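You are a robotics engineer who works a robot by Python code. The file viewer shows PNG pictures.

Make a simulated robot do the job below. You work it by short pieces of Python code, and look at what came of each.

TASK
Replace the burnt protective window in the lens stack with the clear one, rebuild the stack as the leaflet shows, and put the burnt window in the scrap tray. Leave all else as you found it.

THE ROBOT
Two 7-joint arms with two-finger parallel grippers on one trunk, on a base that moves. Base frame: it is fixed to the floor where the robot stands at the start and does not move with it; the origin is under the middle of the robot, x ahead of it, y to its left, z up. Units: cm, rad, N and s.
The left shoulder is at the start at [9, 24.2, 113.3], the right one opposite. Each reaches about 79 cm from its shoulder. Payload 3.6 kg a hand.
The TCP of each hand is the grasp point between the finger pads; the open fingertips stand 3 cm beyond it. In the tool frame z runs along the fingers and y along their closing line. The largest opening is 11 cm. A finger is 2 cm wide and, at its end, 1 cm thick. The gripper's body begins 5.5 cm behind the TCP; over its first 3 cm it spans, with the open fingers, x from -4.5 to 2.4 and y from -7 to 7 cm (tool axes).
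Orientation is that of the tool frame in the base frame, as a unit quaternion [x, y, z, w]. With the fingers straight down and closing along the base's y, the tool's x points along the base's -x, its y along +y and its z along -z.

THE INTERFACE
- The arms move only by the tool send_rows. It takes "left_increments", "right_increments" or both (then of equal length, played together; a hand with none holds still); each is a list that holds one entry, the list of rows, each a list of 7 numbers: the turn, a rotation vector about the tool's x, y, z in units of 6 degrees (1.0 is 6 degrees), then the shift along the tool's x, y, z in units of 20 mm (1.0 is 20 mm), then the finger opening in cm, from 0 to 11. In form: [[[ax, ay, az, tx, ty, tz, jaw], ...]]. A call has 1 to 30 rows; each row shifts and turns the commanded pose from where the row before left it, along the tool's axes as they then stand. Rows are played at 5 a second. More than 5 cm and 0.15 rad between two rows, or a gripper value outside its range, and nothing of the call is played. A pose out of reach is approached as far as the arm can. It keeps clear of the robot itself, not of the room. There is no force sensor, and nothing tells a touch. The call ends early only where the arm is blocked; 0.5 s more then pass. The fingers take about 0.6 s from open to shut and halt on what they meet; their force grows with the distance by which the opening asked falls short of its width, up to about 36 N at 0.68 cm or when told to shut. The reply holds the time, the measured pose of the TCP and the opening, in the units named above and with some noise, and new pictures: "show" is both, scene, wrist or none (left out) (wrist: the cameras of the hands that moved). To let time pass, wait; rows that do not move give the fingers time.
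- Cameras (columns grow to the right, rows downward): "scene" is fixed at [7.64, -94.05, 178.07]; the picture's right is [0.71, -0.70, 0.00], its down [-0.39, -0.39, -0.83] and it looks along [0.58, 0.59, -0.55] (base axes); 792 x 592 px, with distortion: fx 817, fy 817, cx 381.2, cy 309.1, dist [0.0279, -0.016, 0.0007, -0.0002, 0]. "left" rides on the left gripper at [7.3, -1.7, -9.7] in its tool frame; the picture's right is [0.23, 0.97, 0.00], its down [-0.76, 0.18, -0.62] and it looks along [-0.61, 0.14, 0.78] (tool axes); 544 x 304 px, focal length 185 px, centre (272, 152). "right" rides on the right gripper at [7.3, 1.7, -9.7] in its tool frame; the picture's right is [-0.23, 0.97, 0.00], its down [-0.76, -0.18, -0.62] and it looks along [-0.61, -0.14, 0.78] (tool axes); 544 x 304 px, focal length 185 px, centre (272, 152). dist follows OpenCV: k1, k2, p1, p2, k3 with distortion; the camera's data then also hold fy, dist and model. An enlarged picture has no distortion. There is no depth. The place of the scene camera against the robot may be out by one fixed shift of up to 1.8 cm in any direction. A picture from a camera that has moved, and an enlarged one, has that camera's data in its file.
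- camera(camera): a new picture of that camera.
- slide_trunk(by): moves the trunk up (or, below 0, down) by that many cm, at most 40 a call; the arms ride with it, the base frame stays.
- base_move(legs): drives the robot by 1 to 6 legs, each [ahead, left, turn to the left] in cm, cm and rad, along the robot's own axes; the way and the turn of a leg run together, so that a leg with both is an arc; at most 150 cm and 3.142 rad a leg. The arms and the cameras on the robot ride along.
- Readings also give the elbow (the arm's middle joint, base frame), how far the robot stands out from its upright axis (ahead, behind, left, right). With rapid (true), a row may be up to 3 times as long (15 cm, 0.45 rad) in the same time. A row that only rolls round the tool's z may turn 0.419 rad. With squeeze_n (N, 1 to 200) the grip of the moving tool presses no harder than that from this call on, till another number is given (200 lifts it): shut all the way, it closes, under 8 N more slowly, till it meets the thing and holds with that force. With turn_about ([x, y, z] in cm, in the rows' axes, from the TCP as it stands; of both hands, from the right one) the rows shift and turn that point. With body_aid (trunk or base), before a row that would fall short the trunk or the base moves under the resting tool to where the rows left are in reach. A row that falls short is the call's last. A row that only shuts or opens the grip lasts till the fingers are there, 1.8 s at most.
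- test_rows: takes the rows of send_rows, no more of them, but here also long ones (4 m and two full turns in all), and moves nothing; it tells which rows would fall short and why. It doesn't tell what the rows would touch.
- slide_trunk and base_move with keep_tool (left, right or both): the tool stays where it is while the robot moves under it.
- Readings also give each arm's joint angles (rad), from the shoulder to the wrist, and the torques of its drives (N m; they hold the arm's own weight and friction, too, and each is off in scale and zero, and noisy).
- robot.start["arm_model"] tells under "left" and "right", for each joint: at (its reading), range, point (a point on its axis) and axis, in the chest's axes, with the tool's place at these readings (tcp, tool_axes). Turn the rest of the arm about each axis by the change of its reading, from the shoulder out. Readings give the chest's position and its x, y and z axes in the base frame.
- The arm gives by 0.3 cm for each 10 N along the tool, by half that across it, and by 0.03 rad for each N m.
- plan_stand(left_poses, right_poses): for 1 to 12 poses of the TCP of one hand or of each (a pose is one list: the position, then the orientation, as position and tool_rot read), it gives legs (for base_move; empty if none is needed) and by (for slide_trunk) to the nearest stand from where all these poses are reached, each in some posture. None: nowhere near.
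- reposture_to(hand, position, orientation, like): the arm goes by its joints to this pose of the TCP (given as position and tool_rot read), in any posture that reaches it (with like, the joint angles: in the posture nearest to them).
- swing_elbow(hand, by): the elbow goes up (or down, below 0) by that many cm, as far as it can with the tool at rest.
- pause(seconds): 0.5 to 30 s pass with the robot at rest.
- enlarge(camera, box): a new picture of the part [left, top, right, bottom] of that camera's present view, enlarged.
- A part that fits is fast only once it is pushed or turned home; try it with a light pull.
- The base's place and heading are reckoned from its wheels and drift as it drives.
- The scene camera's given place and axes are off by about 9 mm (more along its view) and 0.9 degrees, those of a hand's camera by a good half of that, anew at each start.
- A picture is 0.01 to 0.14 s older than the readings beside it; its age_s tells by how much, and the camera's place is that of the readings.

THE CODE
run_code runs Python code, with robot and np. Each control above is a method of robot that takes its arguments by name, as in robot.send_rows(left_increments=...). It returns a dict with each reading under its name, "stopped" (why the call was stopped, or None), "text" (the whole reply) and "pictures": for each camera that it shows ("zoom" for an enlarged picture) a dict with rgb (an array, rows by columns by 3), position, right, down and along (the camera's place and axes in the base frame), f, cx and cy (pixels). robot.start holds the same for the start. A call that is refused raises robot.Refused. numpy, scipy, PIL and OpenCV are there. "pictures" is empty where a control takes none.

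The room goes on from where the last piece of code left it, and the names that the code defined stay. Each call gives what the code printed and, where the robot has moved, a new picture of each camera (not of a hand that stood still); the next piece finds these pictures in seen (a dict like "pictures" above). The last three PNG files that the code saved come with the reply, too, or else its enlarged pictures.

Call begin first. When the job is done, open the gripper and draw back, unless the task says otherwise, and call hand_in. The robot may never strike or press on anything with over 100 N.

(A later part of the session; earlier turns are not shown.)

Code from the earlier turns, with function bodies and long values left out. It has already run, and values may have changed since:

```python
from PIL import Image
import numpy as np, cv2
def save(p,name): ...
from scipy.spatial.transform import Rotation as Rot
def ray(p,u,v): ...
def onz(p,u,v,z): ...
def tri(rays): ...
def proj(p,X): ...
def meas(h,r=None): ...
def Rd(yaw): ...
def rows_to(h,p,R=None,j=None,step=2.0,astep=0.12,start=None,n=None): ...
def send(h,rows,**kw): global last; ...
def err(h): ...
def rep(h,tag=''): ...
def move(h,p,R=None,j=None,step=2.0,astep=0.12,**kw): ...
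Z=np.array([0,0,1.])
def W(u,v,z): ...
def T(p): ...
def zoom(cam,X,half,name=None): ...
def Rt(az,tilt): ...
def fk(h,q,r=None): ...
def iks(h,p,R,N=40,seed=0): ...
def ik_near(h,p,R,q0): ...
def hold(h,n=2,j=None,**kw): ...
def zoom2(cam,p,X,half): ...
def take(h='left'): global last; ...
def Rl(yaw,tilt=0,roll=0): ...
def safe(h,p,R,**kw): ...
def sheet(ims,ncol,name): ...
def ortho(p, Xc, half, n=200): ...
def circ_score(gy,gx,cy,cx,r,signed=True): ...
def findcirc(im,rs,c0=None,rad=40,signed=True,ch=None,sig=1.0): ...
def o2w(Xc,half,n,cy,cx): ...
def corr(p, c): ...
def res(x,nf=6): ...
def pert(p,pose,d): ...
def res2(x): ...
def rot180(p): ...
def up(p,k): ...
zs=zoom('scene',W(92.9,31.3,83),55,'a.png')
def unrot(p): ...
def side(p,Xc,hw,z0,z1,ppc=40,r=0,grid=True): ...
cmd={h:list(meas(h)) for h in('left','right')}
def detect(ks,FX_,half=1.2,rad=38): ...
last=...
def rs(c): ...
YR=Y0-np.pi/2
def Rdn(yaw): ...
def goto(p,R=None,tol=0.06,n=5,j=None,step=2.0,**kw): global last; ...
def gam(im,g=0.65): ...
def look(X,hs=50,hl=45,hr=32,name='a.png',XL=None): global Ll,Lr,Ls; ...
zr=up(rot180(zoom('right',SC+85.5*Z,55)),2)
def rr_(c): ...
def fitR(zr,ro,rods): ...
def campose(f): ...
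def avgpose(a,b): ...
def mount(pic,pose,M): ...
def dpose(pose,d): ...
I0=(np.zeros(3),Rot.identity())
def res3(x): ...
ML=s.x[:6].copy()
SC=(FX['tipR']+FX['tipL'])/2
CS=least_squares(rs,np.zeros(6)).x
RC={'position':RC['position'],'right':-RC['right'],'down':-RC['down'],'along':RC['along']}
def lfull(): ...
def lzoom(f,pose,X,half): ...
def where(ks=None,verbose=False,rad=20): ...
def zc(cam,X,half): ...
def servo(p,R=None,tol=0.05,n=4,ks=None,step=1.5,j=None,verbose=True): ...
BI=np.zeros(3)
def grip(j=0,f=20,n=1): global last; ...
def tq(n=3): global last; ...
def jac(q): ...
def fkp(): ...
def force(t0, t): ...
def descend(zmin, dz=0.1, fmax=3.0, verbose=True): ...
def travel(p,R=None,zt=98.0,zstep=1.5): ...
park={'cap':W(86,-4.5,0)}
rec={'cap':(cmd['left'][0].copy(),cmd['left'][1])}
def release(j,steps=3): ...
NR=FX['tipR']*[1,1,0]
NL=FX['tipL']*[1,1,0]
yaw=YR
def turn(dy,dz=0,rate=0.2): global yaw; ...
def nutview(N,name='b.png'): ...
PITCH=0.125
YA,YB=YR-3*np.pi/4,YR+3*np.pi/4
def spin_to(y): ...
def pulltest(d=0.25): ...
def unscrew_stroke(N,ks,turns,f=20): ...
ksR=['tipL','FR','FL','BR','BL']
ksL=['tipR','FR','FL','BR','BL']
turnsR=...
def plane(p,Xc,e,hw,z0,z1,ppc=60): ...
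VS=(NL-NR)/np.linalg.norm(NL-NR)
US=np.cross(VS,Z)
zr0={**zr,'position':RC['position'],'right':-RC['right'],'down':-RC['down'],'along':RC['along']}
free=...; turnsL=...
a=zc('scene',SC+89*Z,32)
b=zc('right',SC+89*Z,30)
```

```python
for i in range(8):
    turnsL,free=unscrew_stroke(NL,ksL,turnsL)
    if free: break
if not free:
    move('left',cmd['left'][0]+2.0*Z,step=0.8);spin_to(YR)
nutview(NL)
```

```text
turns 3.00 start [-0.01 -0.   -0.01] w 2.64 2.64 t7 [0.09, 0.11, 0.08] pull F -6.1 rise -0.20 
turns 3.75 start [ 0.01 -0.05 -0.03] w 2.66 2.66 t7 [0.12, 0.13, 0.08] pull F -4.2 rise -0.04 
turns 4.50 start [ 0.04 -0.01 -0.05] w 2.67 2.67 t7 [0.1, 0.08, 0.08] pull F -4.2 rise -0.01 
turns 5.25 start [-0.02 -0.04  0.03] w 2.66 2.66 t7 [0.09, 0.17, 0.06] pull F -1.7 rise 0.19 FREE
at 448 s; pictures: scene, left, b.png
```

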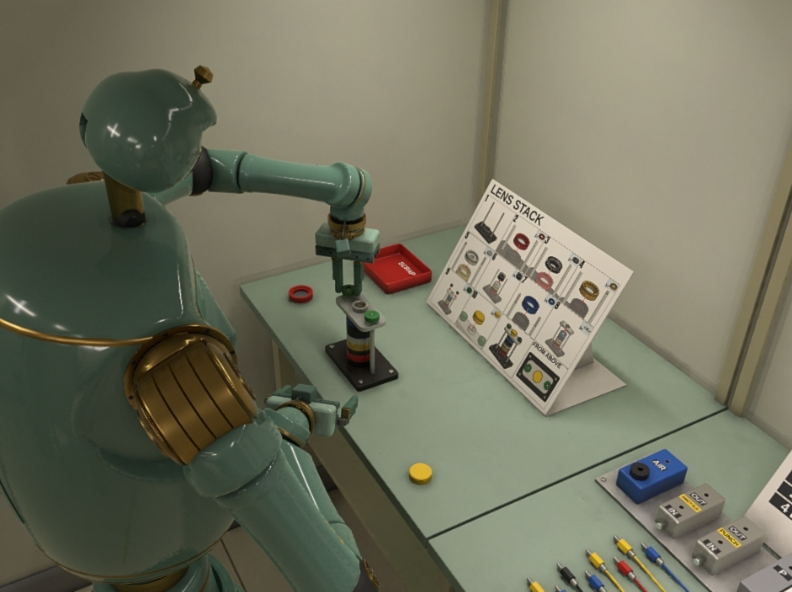

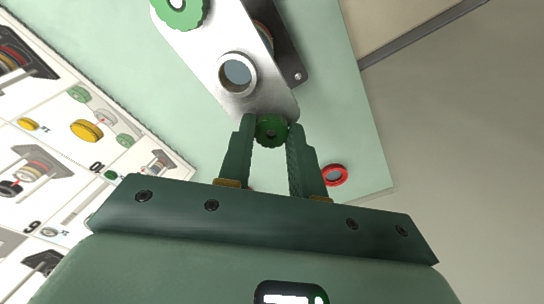

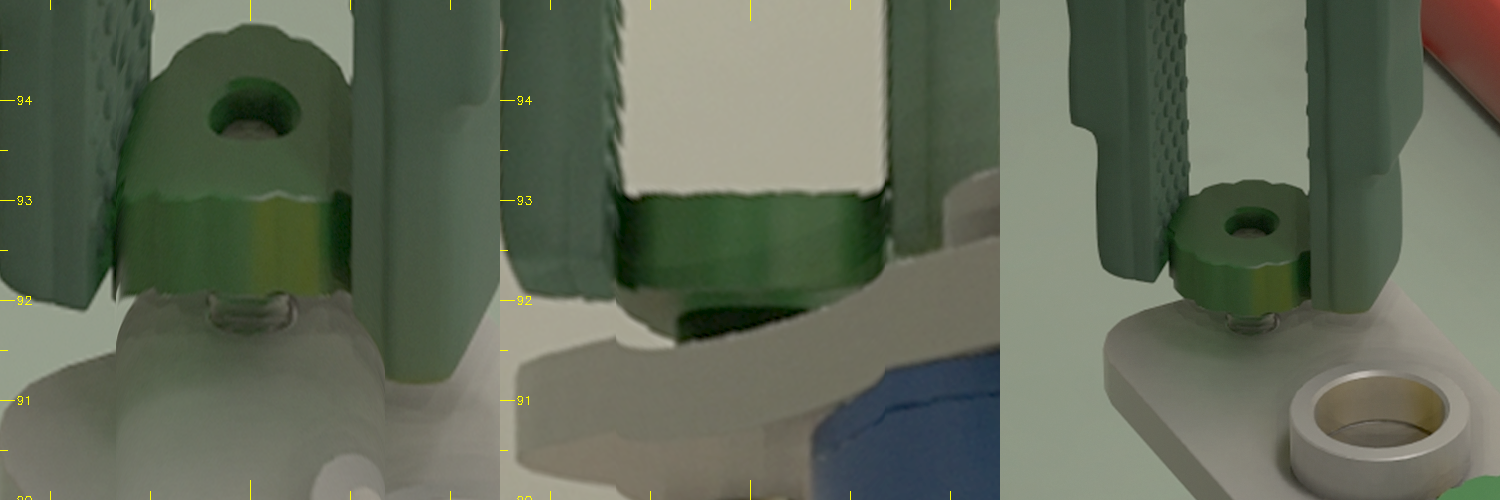

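```python
def nuttop(N,zguess):
    # height of the nut's front top edge in the right camera (green against the pale wall)
    b=zc('right',N+92.8*Z,26);im=side(b,N,0.5,91.5,96,100,1.35,grid=False).astype(float).mean(1)
    g=(im[:,1]-im[:,0])/(im.sum(1)+1);idx=np.where(g>0.045)[0]
    return 96-idx[0]/100 if len(idx) else None
p=cmd['left'][0].copy()
for d in (0,-0.25,0,0.15,-0.25):
    move('left',p+d*Z);hold('left',3);t=tq(4);print(d,'fk',T(fkp()),'read',T(meas('left')[0]),'top',nuttop(NL,93),t,last['chest position'])
nutview(NL)
```

```text
0 fk [90.74 31.81 95.3 ] read [90.82 31.89 95.21] top 93.06 [13.68  1.25  8.86  1.82  0.17  0.26  0.05] [45.48, -10.48, 121.6]
-0.25 fk [90.69 31.84 95.18] read [90.69 31.88 95.07] top 92.9 [12.41  1.86  7.82  1.44  0.05  0.04  0.08] [45.46, -10.5, 121.61]
0 fk [90.73 31.85 95.24] read [90.73 31.89 95.12] top 92.96 [13.84  1.74  8.71  1.7   0.06  0.1   0.07] [45.48, -10.49, 121.6]
0.15 fk [90.75 31.81 95.46] read [90.87 31.93 95.25] top 93.14 [1.364e+01 1.810e+00 8.630e+00 1.620e+00 1.000e-02 8.000e-02 4.000e-02] [45.48, -10.49, 121.6]
-0.25 fk [90.79 31.85 95.24] read [90.92 31.88 95.03] top 92.89 [1.267e+01 1.510e+00 7.990e+00 1.430e+00 1.000e-02 2.100e-01 7.000e-02] [45.45, -10.49, 121.61]
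at 460 s; pictures: scene, b.png
```

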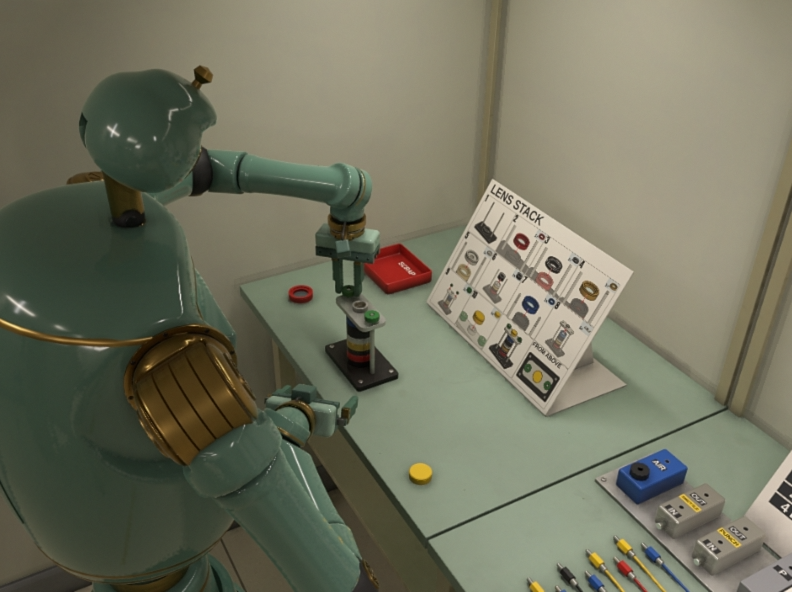

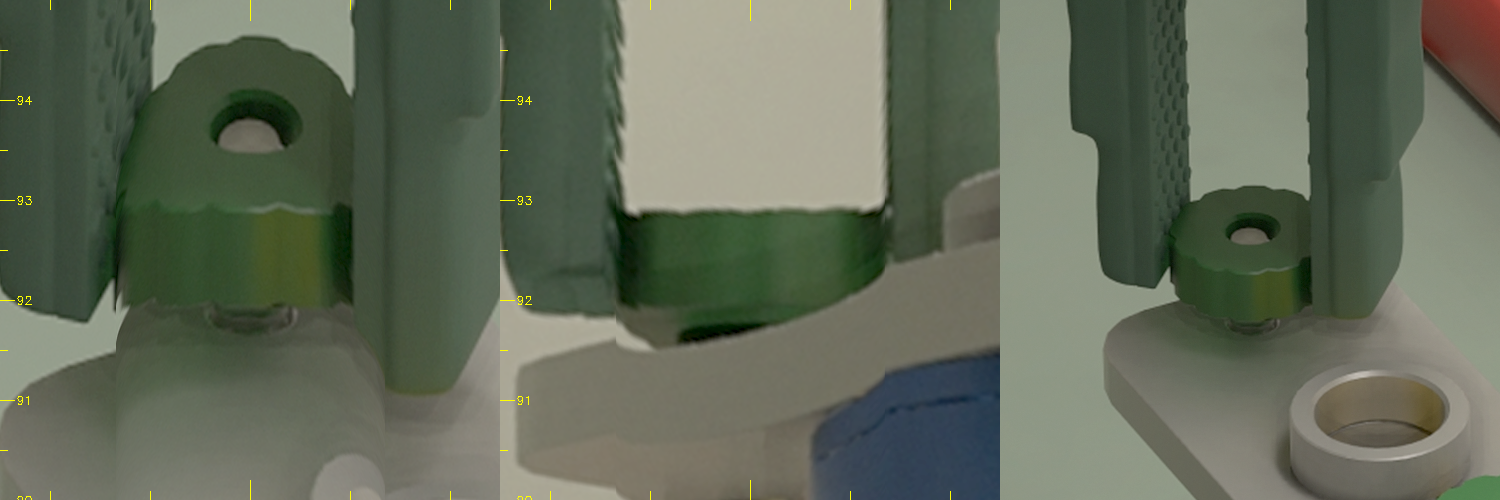

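```python
move('left',cmd['left'][0]+0.2*Z);t0=tq(3)
for i in range(8):
    move('left',cmd['left'][0]+0.25*Z);hold('left',1);t=tq(2);f=force(t0,t);print(T(fkp()),'top',nuttop(NL,93),f,last['left_grip_width'])
    if f[2]<-7: print('resists');break
nutview(NL)
look(NL+93*Z,hs=35)
```

```text
[90.74 31.94 95.48] top 93.22 [1.19 0.63 0.46] 2.66
[90.75 31.88 95.79] top 93.54 [1.04 0.52 0.31] 2.66
[90.69 31.92 96.02] top 93.78 [0.36 0.98 1.31] 2.66
[90.76 31.91 96.32] top 94.02 [1.51 0.38 0.85] 2.66
[90.73 31.82 96.47] top 94.28 [1.15 0.46 0.16] 2.66
[90.67 31.81 96.7 ] top 94.52 [0.92 0.45 0.76] 2.66
[90.74 31.81 97.  ] top 94.76 [0.79 0.69 0.57] 2.66
[90.77 31.86 97.18] top 94.99 [1.1  0.46 0.37] 2.66
at 473 s; pictures: scene, left, b.png, a.png
```

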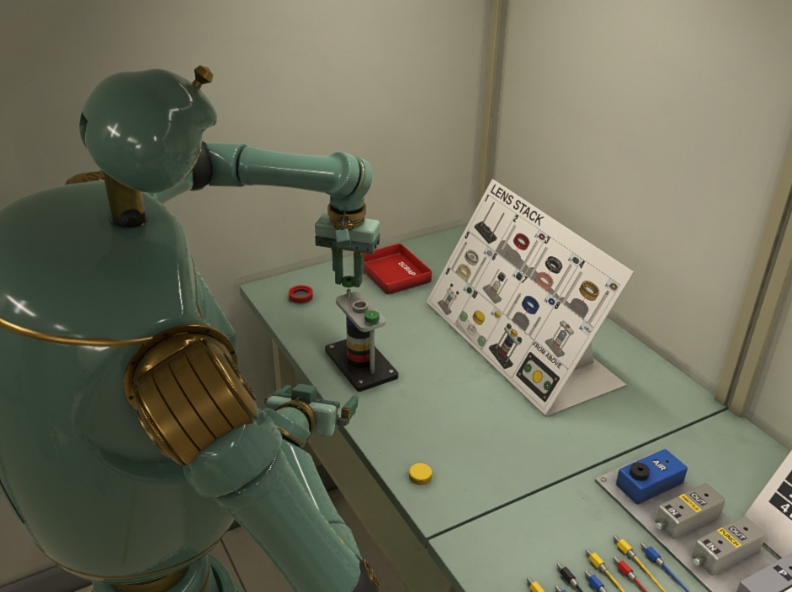

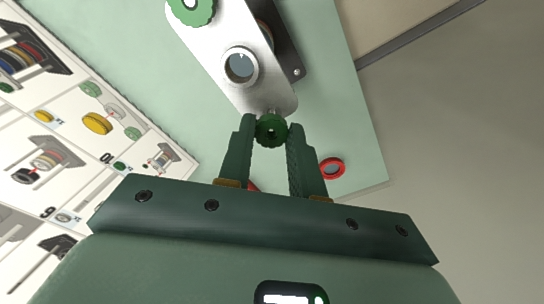

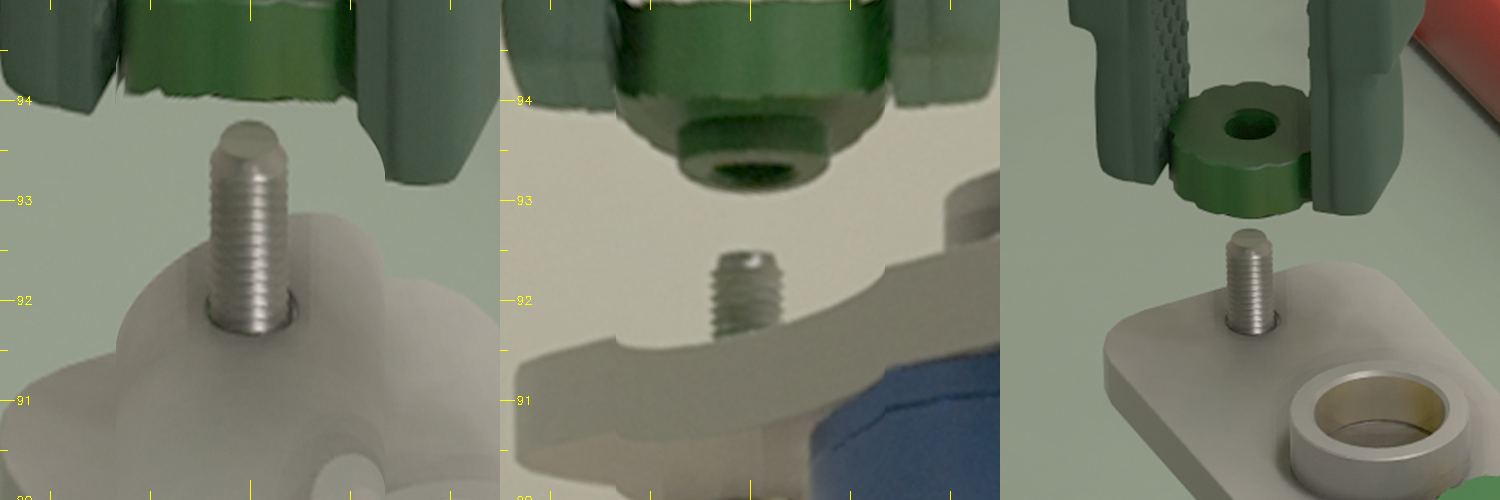

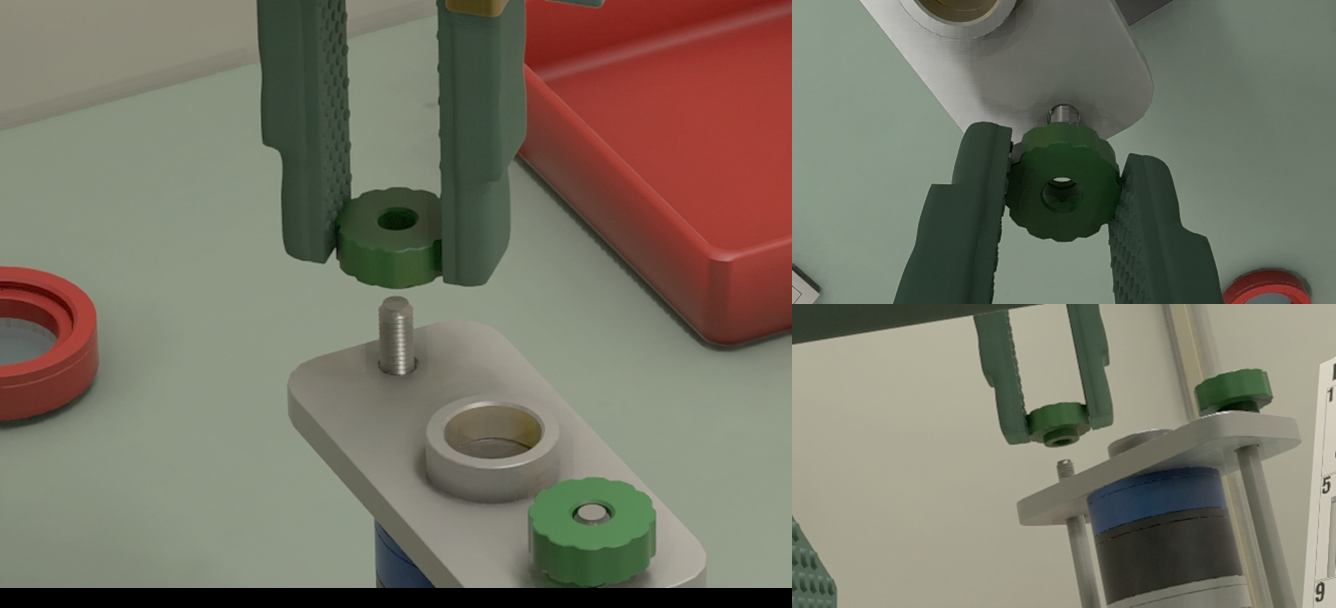

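```python
move('left',cmd['left'][0]+2*Z);spin_to(YR);move('left',cmd['left'][0],Rdn(YR))
park.update(nutL=W(93,2.5,0),nutR=W(93,8.5,0))
def setdown(name,ztouch,jopen,up=2.5):
    travel(park[name]+(ztouch+0.6)*Z+BI);rep('left')
    ok=descend(ztouch-0.5,0.1)
    if not ok: raise RuntimeError('no touch')
    move('left',cmd['left'][0]+0.07*Z);hold('left',1)
    rec[name]=(cmd['left'][0].copy(),cmd['left'][1])
    release(jopen);move('left',cmd['left'][0]+up*Z,step=0.8);hold('left',1)
setdown('nutL',81.37,4.0)
look(park['nutL']+79*Z,hs=35)
```

```text
left pos [90.16, -24.09, 82.0] err [ 0.28 -0.21 -0.77] [-0.001  0.004  0.001] w 2.66 q [ 1.07  0.01 -1.19  1.06  1.45 -1.86 -0.02] elb [78.69, 2.28, 103.87]
81.77 lag 0.06 F [ 0.4 -0.1 -0.7]
81.67 lag -0.03 F [ 0.5 -0.2 -0.6]
81.57 lag -0.04 F [ 0.8 -0.5  0.6]
81.47 lag 0.01 F [ 0.4 -0.5  1.8]
81.37 lag 0.10 F [-0.8  0.1  4.7]
at 492 s; pictures: scene, left, a.png
```

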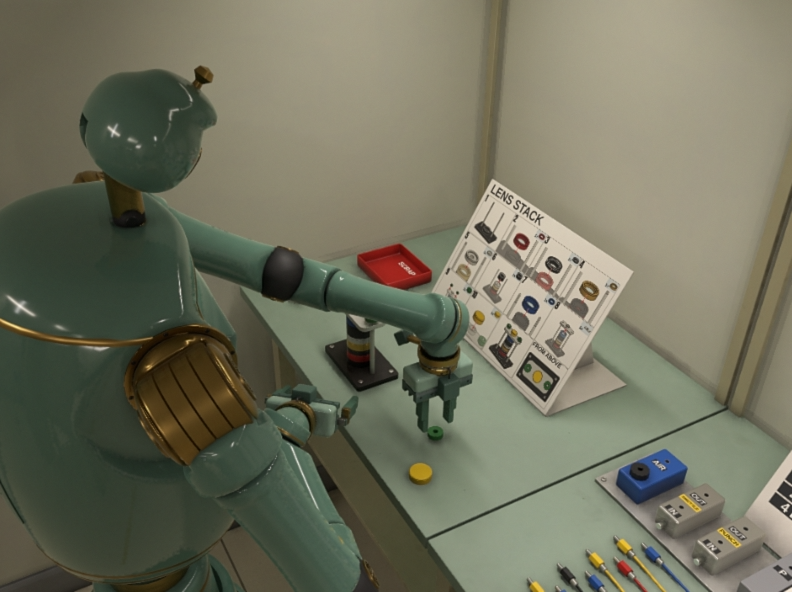

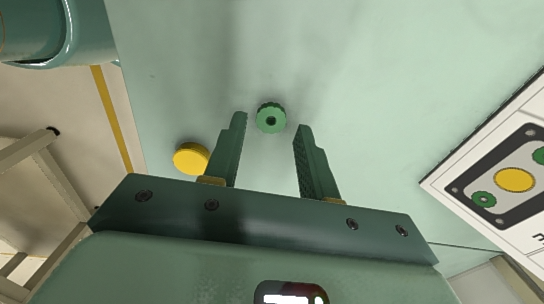

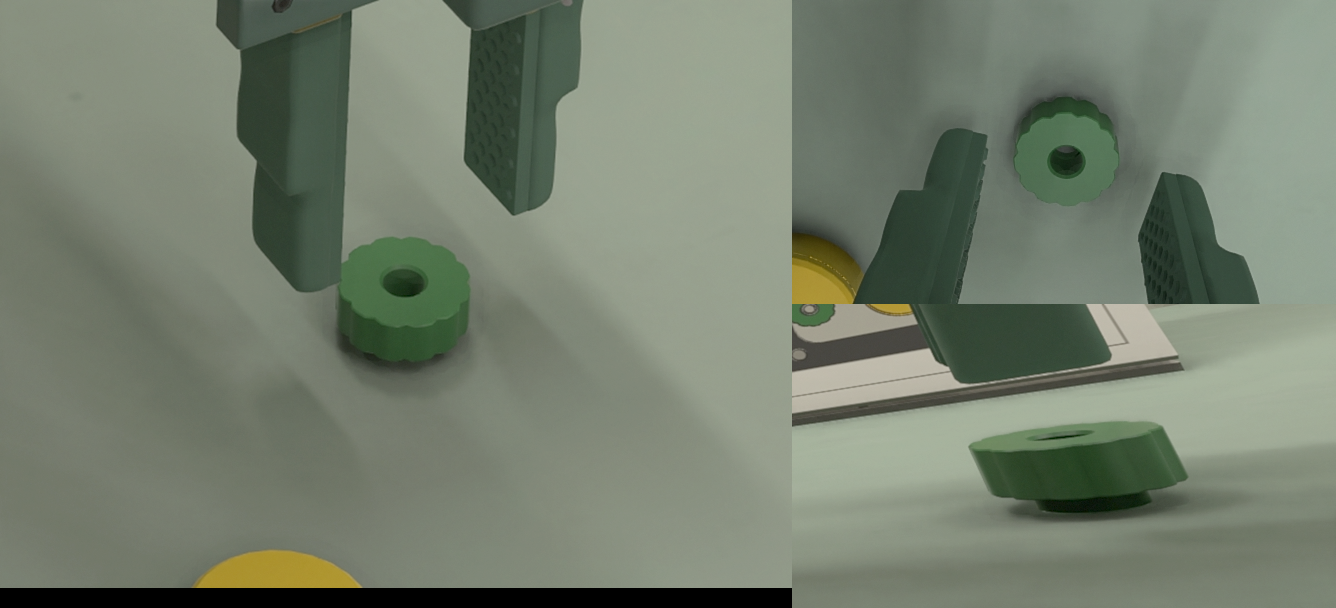

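```python
def sync():
    global last
    hold('left',2);f,pose=lfull()
    Rk=fk('left',last['left_joint angles'])[1]
    R=Rot.concatenate([pose[1],pose[1],Rk]).mean()
    print('sync',T(pose[0]-cmd['left'][0]),np.round((R*cmd['left'][1].inv()).as_rotvec(),3))
    cmd['left']=[pose[0].copy(),R];BI[:]=0
travel(NR+99*Z+BI,zt=99);rep('left')
last=robot.swing_elbow(hand='left',by=7);rep('left');sync()
def unscrew_stroke(N,ks,turns,f=20):
    z=94.45+min(turns,3.5)*PITCH
    move('left',N+(z+1.9)*Z+BI,step=1.0);spin_to(YA)
    move('left',N+(z+1.9)*Z+BI,Rdn(YA))
    P_=servo(N+z*Z,Rdn(YA),step=0.8,n=2,tol=0.06,ks=ks,verbose=False)
    w=grip(0,f);t7=[]
    for k in range(3):
        turn((YB-YA)/3,PITCH/4,rate=0.14);t7.append(last['left_joint torques'][6])
    hold('left',1);turns+=0.75
    h0=nuttop(N,93);fz,rise,p=pulltest(0.3);h1=nuttop(N,93)
    free=h1-h0>0.1
    print('turns %.2f'%turns,'start',T(P_[0]-N-z*Z),'w',w,last['left_grip_width'],'t7',t7,'pull F %.1f rise %.2f'%(fz,rise),'top',h0,h1,'FREE' if free else '',T(BI))
    if not free:
        move('left',p);hold('left',1);release(3.6)
    return turns,free
for i in range(4):
    turnsR,free=unscrew_stroke(NR,ksR,turnsR)
    if free: break
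nutview(NR)
```

```text
left pos [93.45, -4.33, 98.88] err [-0.07 -0.06 -0.92] [-0.001  0.004  0.001] w 4.04 q [ 1.26  0.67 -1.09  1.77  2.11 -2.3   0.27] elb [82.48, 21.84, 111.43]
 left pos [93.39, -4.43, 98.89] err [-0.13 -0.16 -0.91] [-0.001  0.004  0.001] w 4.04 q [ 1.56  0.73 -1.5   1.77  2.09 -1.91  0.1 ] elb [83.5, 22.88, 118.44]
sync [-0.04 -0.23 -0.94] [-0.     0.003  0.   ]
turns 3.38 start [ 0.05 -0.02  0.06] w 2.67 2.67 t7 [0.18, 0.1, 0.17] pull F -8.0 rise 0.00 top 92.82 92.85  [-0.18 -0.2   0.02]
turns 4.12 start [ 0.03 -0.01  0.06] w 2.65 2.65 t7 [0.08, 0.06, 0.02] pull F -3.6 rise 0.12 top 92.88 93.05 FREE [-0.14 -0.09  0.  ]
at 543 s; pictures: scene, left, b.png
```

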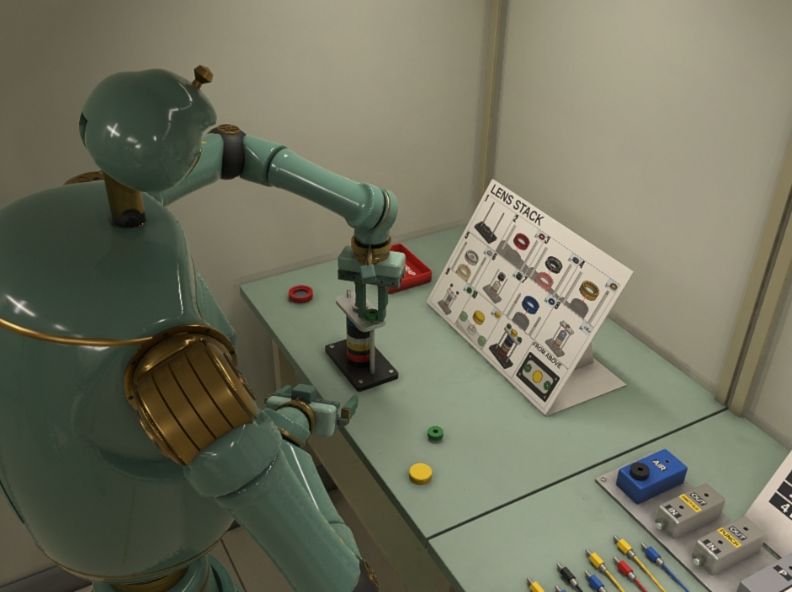

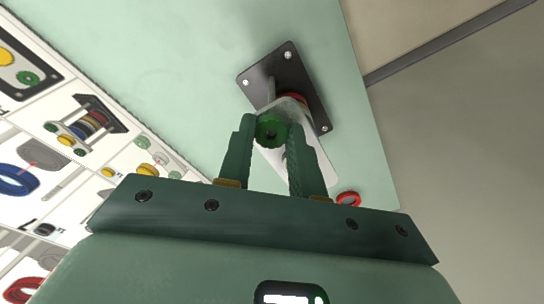

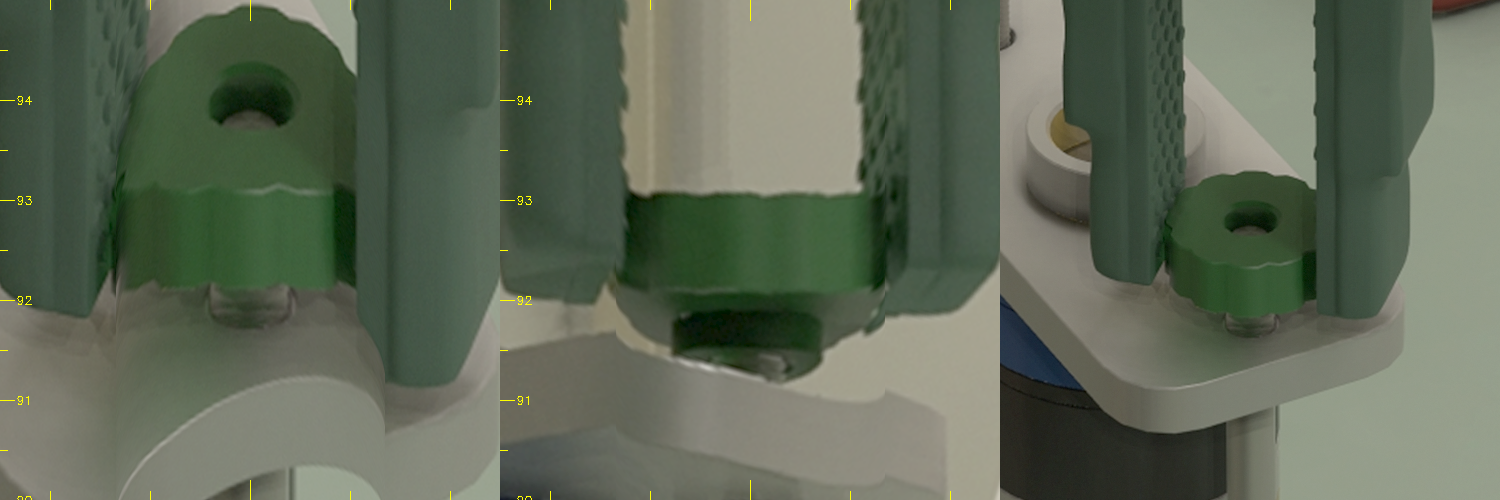

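```python
t0=tq(3)
for i in range(7):
    move('left',cmd['left'][0]+0.25*Z);hold('left',1);t=tq(2);f=force(t0,t);print(T(fkp()),'top',nuttop(NR,93),f,last['left_grip_width'])
    if f[2]<-7: raise RuntimeError('resists')
P_=where(ksR);top=nuttop(NR,93);dn=P_[0][2]-(top-1.4);print(T(P_[0]),top,dn)
move('left',cmd['left'][0]+2*Z);spin_to(YR);sync();move('left',cmd['left'][0],Rdn(YR))
setdown('nutR',77.87+dn,4.0)
look(park['nutR']+79*Z,hs=35)
```

```text
[90.83 22.34 95.46] top 93.31 [0.88 0.29 0.67] 2.65
[90.85 22.31 95.74] top 93.55 [ 0.6  -0.   -0.34] 2.65
[90.87 22.29 95.95] top 93.8 [ 0.16 -0.48  0.45] 2.65
[90.84 22.33 96.25] top 94.06 [0.95 1.06 0.62] 2.65
[90.88 22.36 96.46] top 94.29 [ 1.33  0.71 -0.12] 2.65
[90.82 22.31 96.72] top 94.55 [0.78 0.87 0.22] 2.65
[90.9  22.36 96.96] top 94.78 [0.98 0.9  0.17] 2.65
[90.93 22.43 96.88] 94.78 3.501360100078159
sync [ 0.07  0.18 -0.15] [-0.003 -0.002  0.005]
 left pos [91.67, -18.22, 81.95] err [ 0.09  0.05 -0.02] [-0.001  0.002 -0.002] w 2.65 q [ 1.15  0.23 -1.38  1.24  1.59 -1.74 -0.02] elb [81.56, 8.6, 105.48]
81.77 lag 0.05 F [-0.   0.4 -0.5]
81.67 lag 0.05 F [-0.  -0.2 -0.1]
81.57 lag -0.04 F [0.2 0.1 0.2]
81.47 lag 0.03 F [0.2 0.4 0.6]
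81.37 lag 0.11 F [-1.   0.9  3.5]
at 572 s; pictures: scene, left, a.png
```

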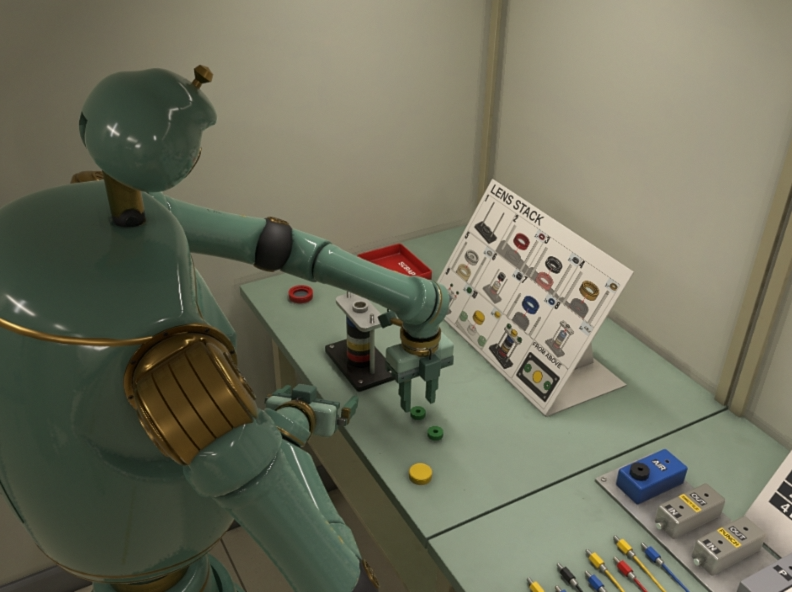

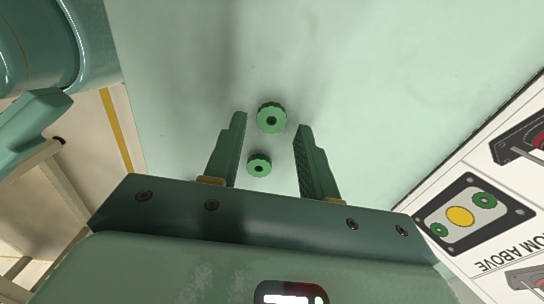

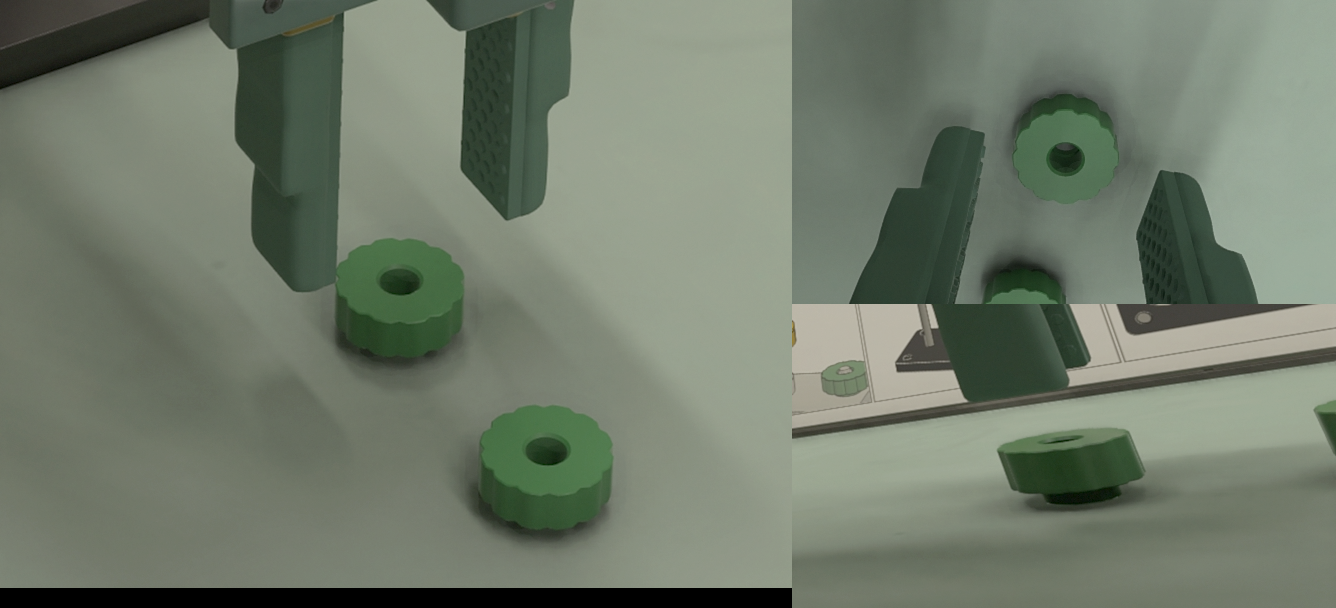

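```python
travel(SC+98*Z+BI,zt=98);hold('left',3,j=6.6)
last=robot.swing_elbow(hand='left',by=6);sync()
P_=servo(SC+95.5*Z,Rdn(YR),n=2)
P_=servo(SC+93.42*Z,Rdn(YR),step=0.7);where(verbose=True)
look(SC+91*Z,hs=35,hl=60)
```

```text
sync [0.15 0.04 0.05] [ 0.     0.002 -0.003]
servo 1 at [90.89 27.18 95.51] err [0.04 0.04 0.01] rot [ 0.001  0.003 -0.002] bias [0.01 0.02 0.03]
servo 1 at [90.85 27.15 93.47] err [-0.    0.    0.05] rot [ 0.001  0.003 -0.003] bias [0.04 0.   0.06]
['tipR', 'tipL', 'FL', 'BL'] [0.028 0.02  0.079 0.    0.    0.   ] [ 0.3  0.2 -0.1 -0.  -0.1 -0.3 -0.2 -0.2]
at 585 s; pictures: scene, left, a.png
```

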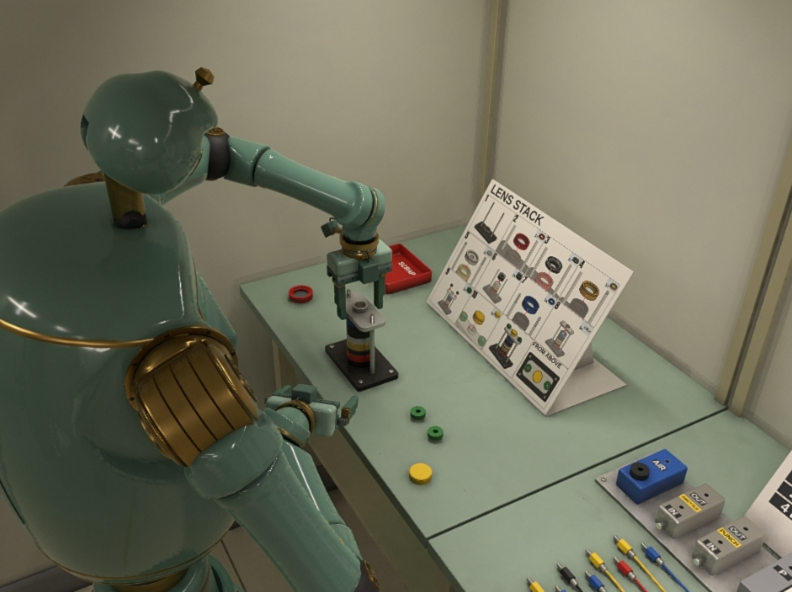

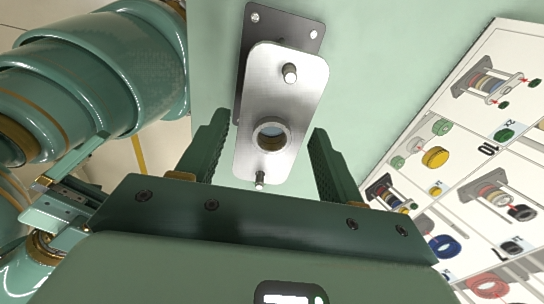

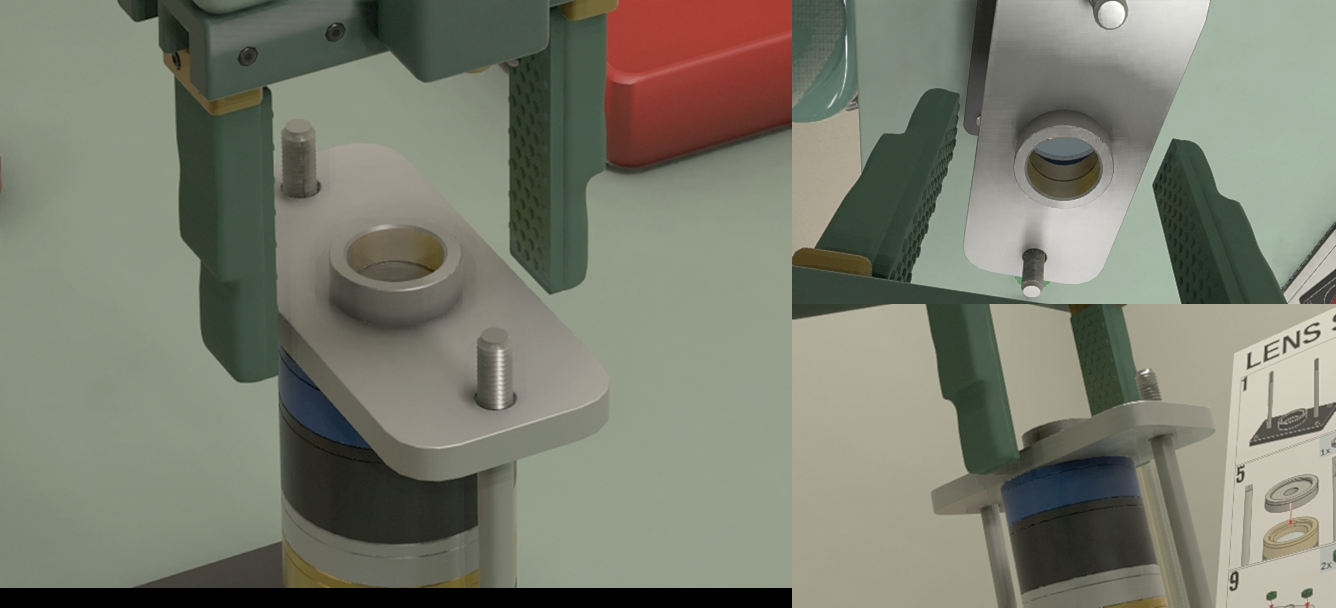

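```python
def toolpic(half=62):
    z_=robot.enlarge(camera='left',box=[272-half*544/304,125-half,272+half*544/304,125+half])['pictures']['zoom'];return mount(z_,I0,ML)
def liftout(total,d=0.25,fmax=8):
    move('left',cmd['left'][0]+0.1*Z);hold('left',1);t0=tq(2);out=[]
    for i in range(int(np.ceil(total/d))):
        move('left',cmd['left'][0]+d*Z);t=tq(2);f=force(t0,t);out.append(f)
        if f[2]<-fmax or np.hypot(f[0],f[1])>fmax: print(out);raise RuntimeError('resists')
    print('lift F',np.round(np.array(out).T,1).tolist())
held={}
print(tq(),'w',grip(0,25),tq());P_=where();print(T(P_[0]))
held['plate']=dict(pose=P_,pic=toolpic())
liftout(0.5);look(SC+91*Z,hs=35,hl=60,name='a.png');print(T(where()[0]))
liftout(2.75);look(SC+92*Z,hs=35,hl=60,name='b.png');print(T(where()[0]),last['left_grip_width'])
```

```text
[14.47  0.15  8.68  0.86  0.03  0.06  0.08] w 5.36 [15.21  0.15  9.11  0.65 -0.06 -0.07  0.07]
[90.86 27.12 93.43]
lift F [[0.1, 0.2], [1.8, 1.4], [0.1, 0.1]]
[90.85 27.12 94.04]
lift F [[0.5, -0.5, 0.7, 0.2, 0.8, 1.6, 1.4, -0.3, 0.1, -0.2, -0.0], [-0.1, -1.0, 0.5, -0.5, -2.3, -2.6, -2.6, 0.1, 0.0, 0.4, 0.0], [0.2, 0.1, -0.2, -0.4, -0.6, -1.8, -0.6, 0.6, 0.3, 0.5, -0.2]]
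[90.79 27.07 96.84] 5.36
at 607 s; pictures: scene, left, a.png, b.png
```

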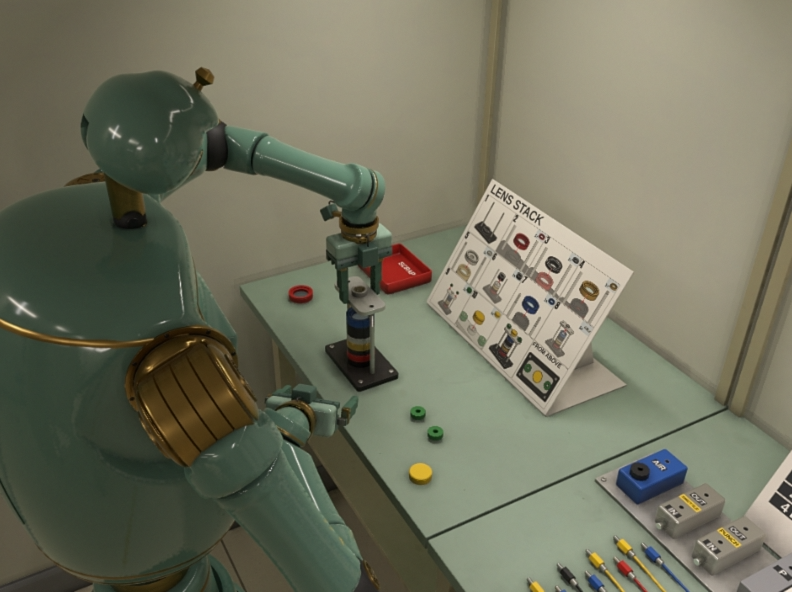

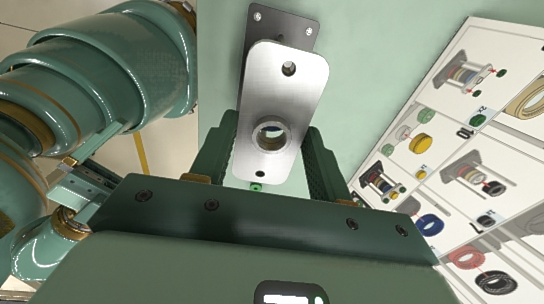

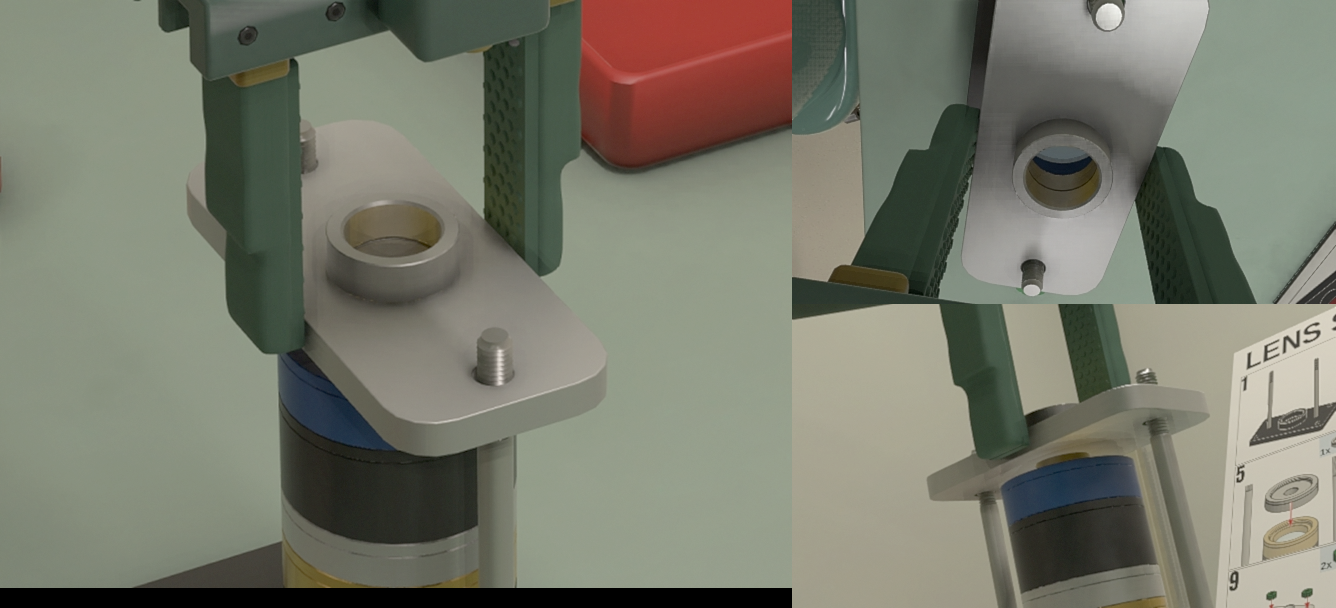

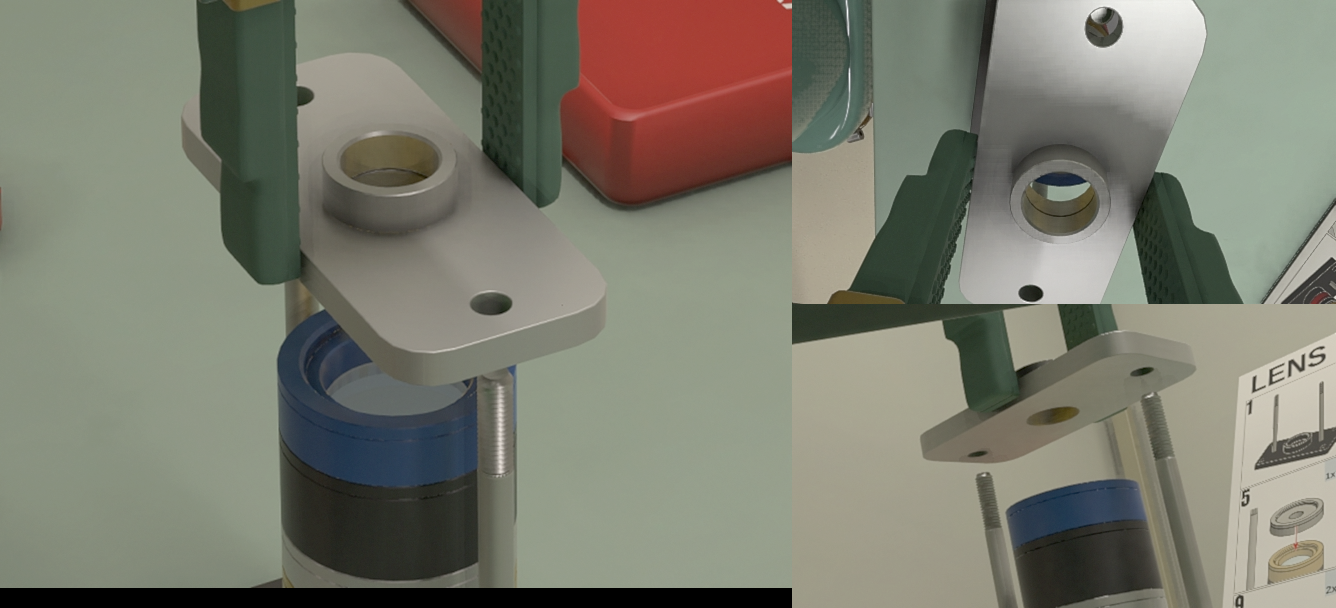

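```python
park.update(plate=W(100,16,0),blue=W(100.5,36.5,0),tall=W(93.2,48,0),grey=W(85,48,0),gold=W(93.2,41.5,0),thin=W(85,41.5,0),burnt=W(86,2.5,0))
held['plate']['pic2']=toolpic()
setdown('plate',81.1,6.4)
look(park['plate']+79*Z,hs=45,hl=70)
```

```text
left pos [100.42, -13.13, 81.89] err [-0.04 -0.06  0.13] [ 0.002 -0.003 -0.004] w 5.36 q [ 1.35  0.25 -1.65  0.93  1.82 -1.48 -0.4 ] elb [83.34, 8.33, 110.71]
81.50 lag -0.02 F [ 0.1 -0.2  0. ]
81.40 lag -0.07 F [0.1 0.1 0. ]
81.30 lag -0.04 F [ 0.3 -0.2 -0. ]
81.20 lag -0.05 F [0.2 0.4 0.4]
81.10 lag 0.06 F [0.3 0.6 2.7]
81.00 lag 0.12 F [ 1.5 -0.6  4.3]
at 624 s; pictures: scene, left, a.png
```

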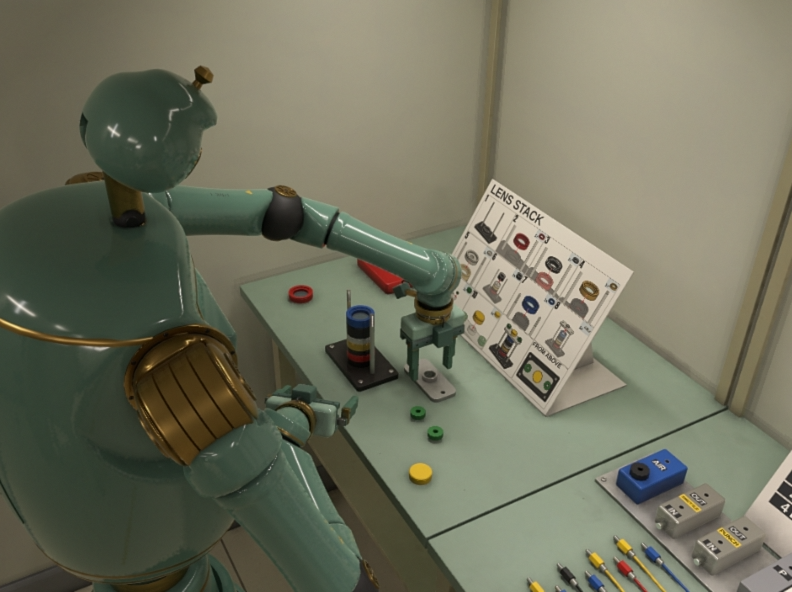

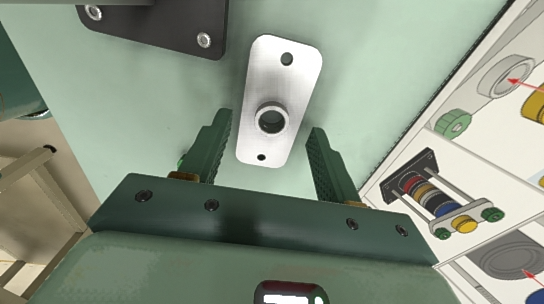

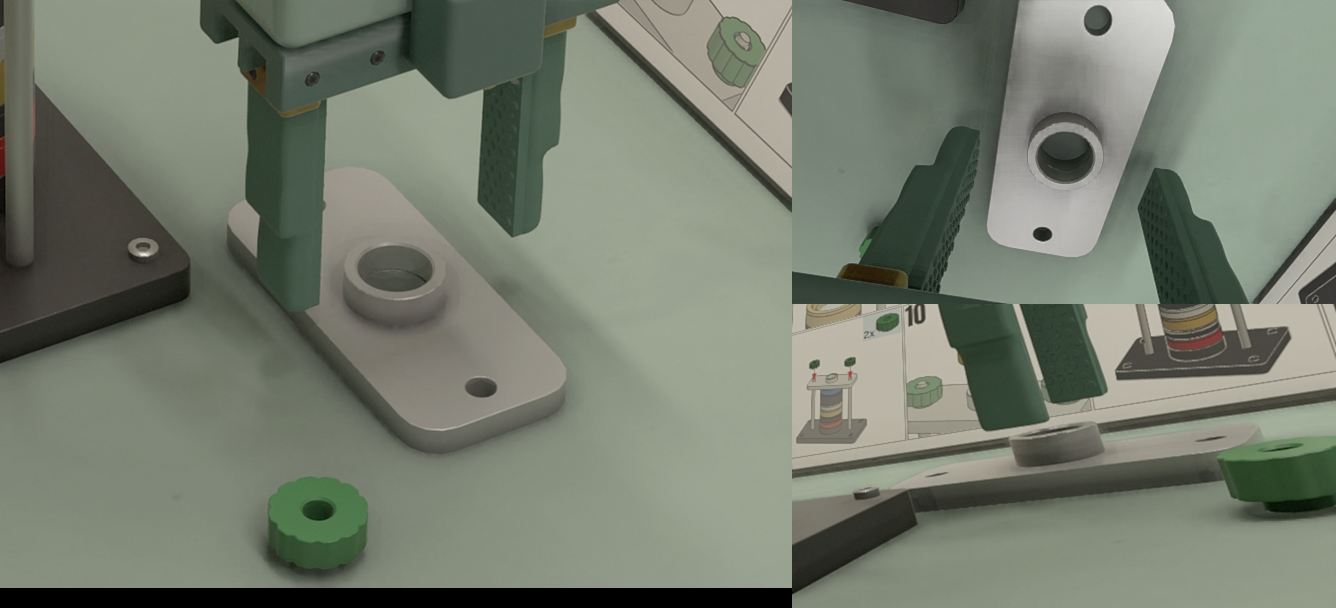

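```python
travel(SC+98*Z+BI,zt=98);hold('left',3,j=6.6)
P_=servo(SC+95.5*Z,Rdn(YR),n=2);rep('left')
a=zc('scene',SC+85*Z,45);b=zc('right',SC+85*Z,48)
sheet([side(a,SC,3,78,92,70,2.7),side(b,SC,3,78,92,70,2.7)],2,'a.png')
f,pose=lfull();z_=lzoom(f,pose,SC+90.2*Z,45);z_=mount(z_,P_,ML)
im=gam(ortho(z_,SC+90.22*Z,3.2,640));
for r in (2.7,2.0): cv2.circle(im,(320,320),int(r*100),(255,255,0),1)
Image.fromarray(im).save('b.png')
```

```text
servo 2 at [90.84 27.13 95.46] err [-0.02 -0.02 -0.04] rot [ 0.004 -0.001 -0.   ] bias [ 0.12  0.01 -0.05]
 left pos [94.74, 0.3, 95.52] err [-0.18  0.11  0.11] [ 0.004 -0.002 -0.002] w 6.56 q [ 1.61  0.84 -1.68  1.76  2.   -1.7  -0.1 ] elb [82.68, 26.11, 118.98]
at 634 s; pictures: scene, left, a.png, b.png
```

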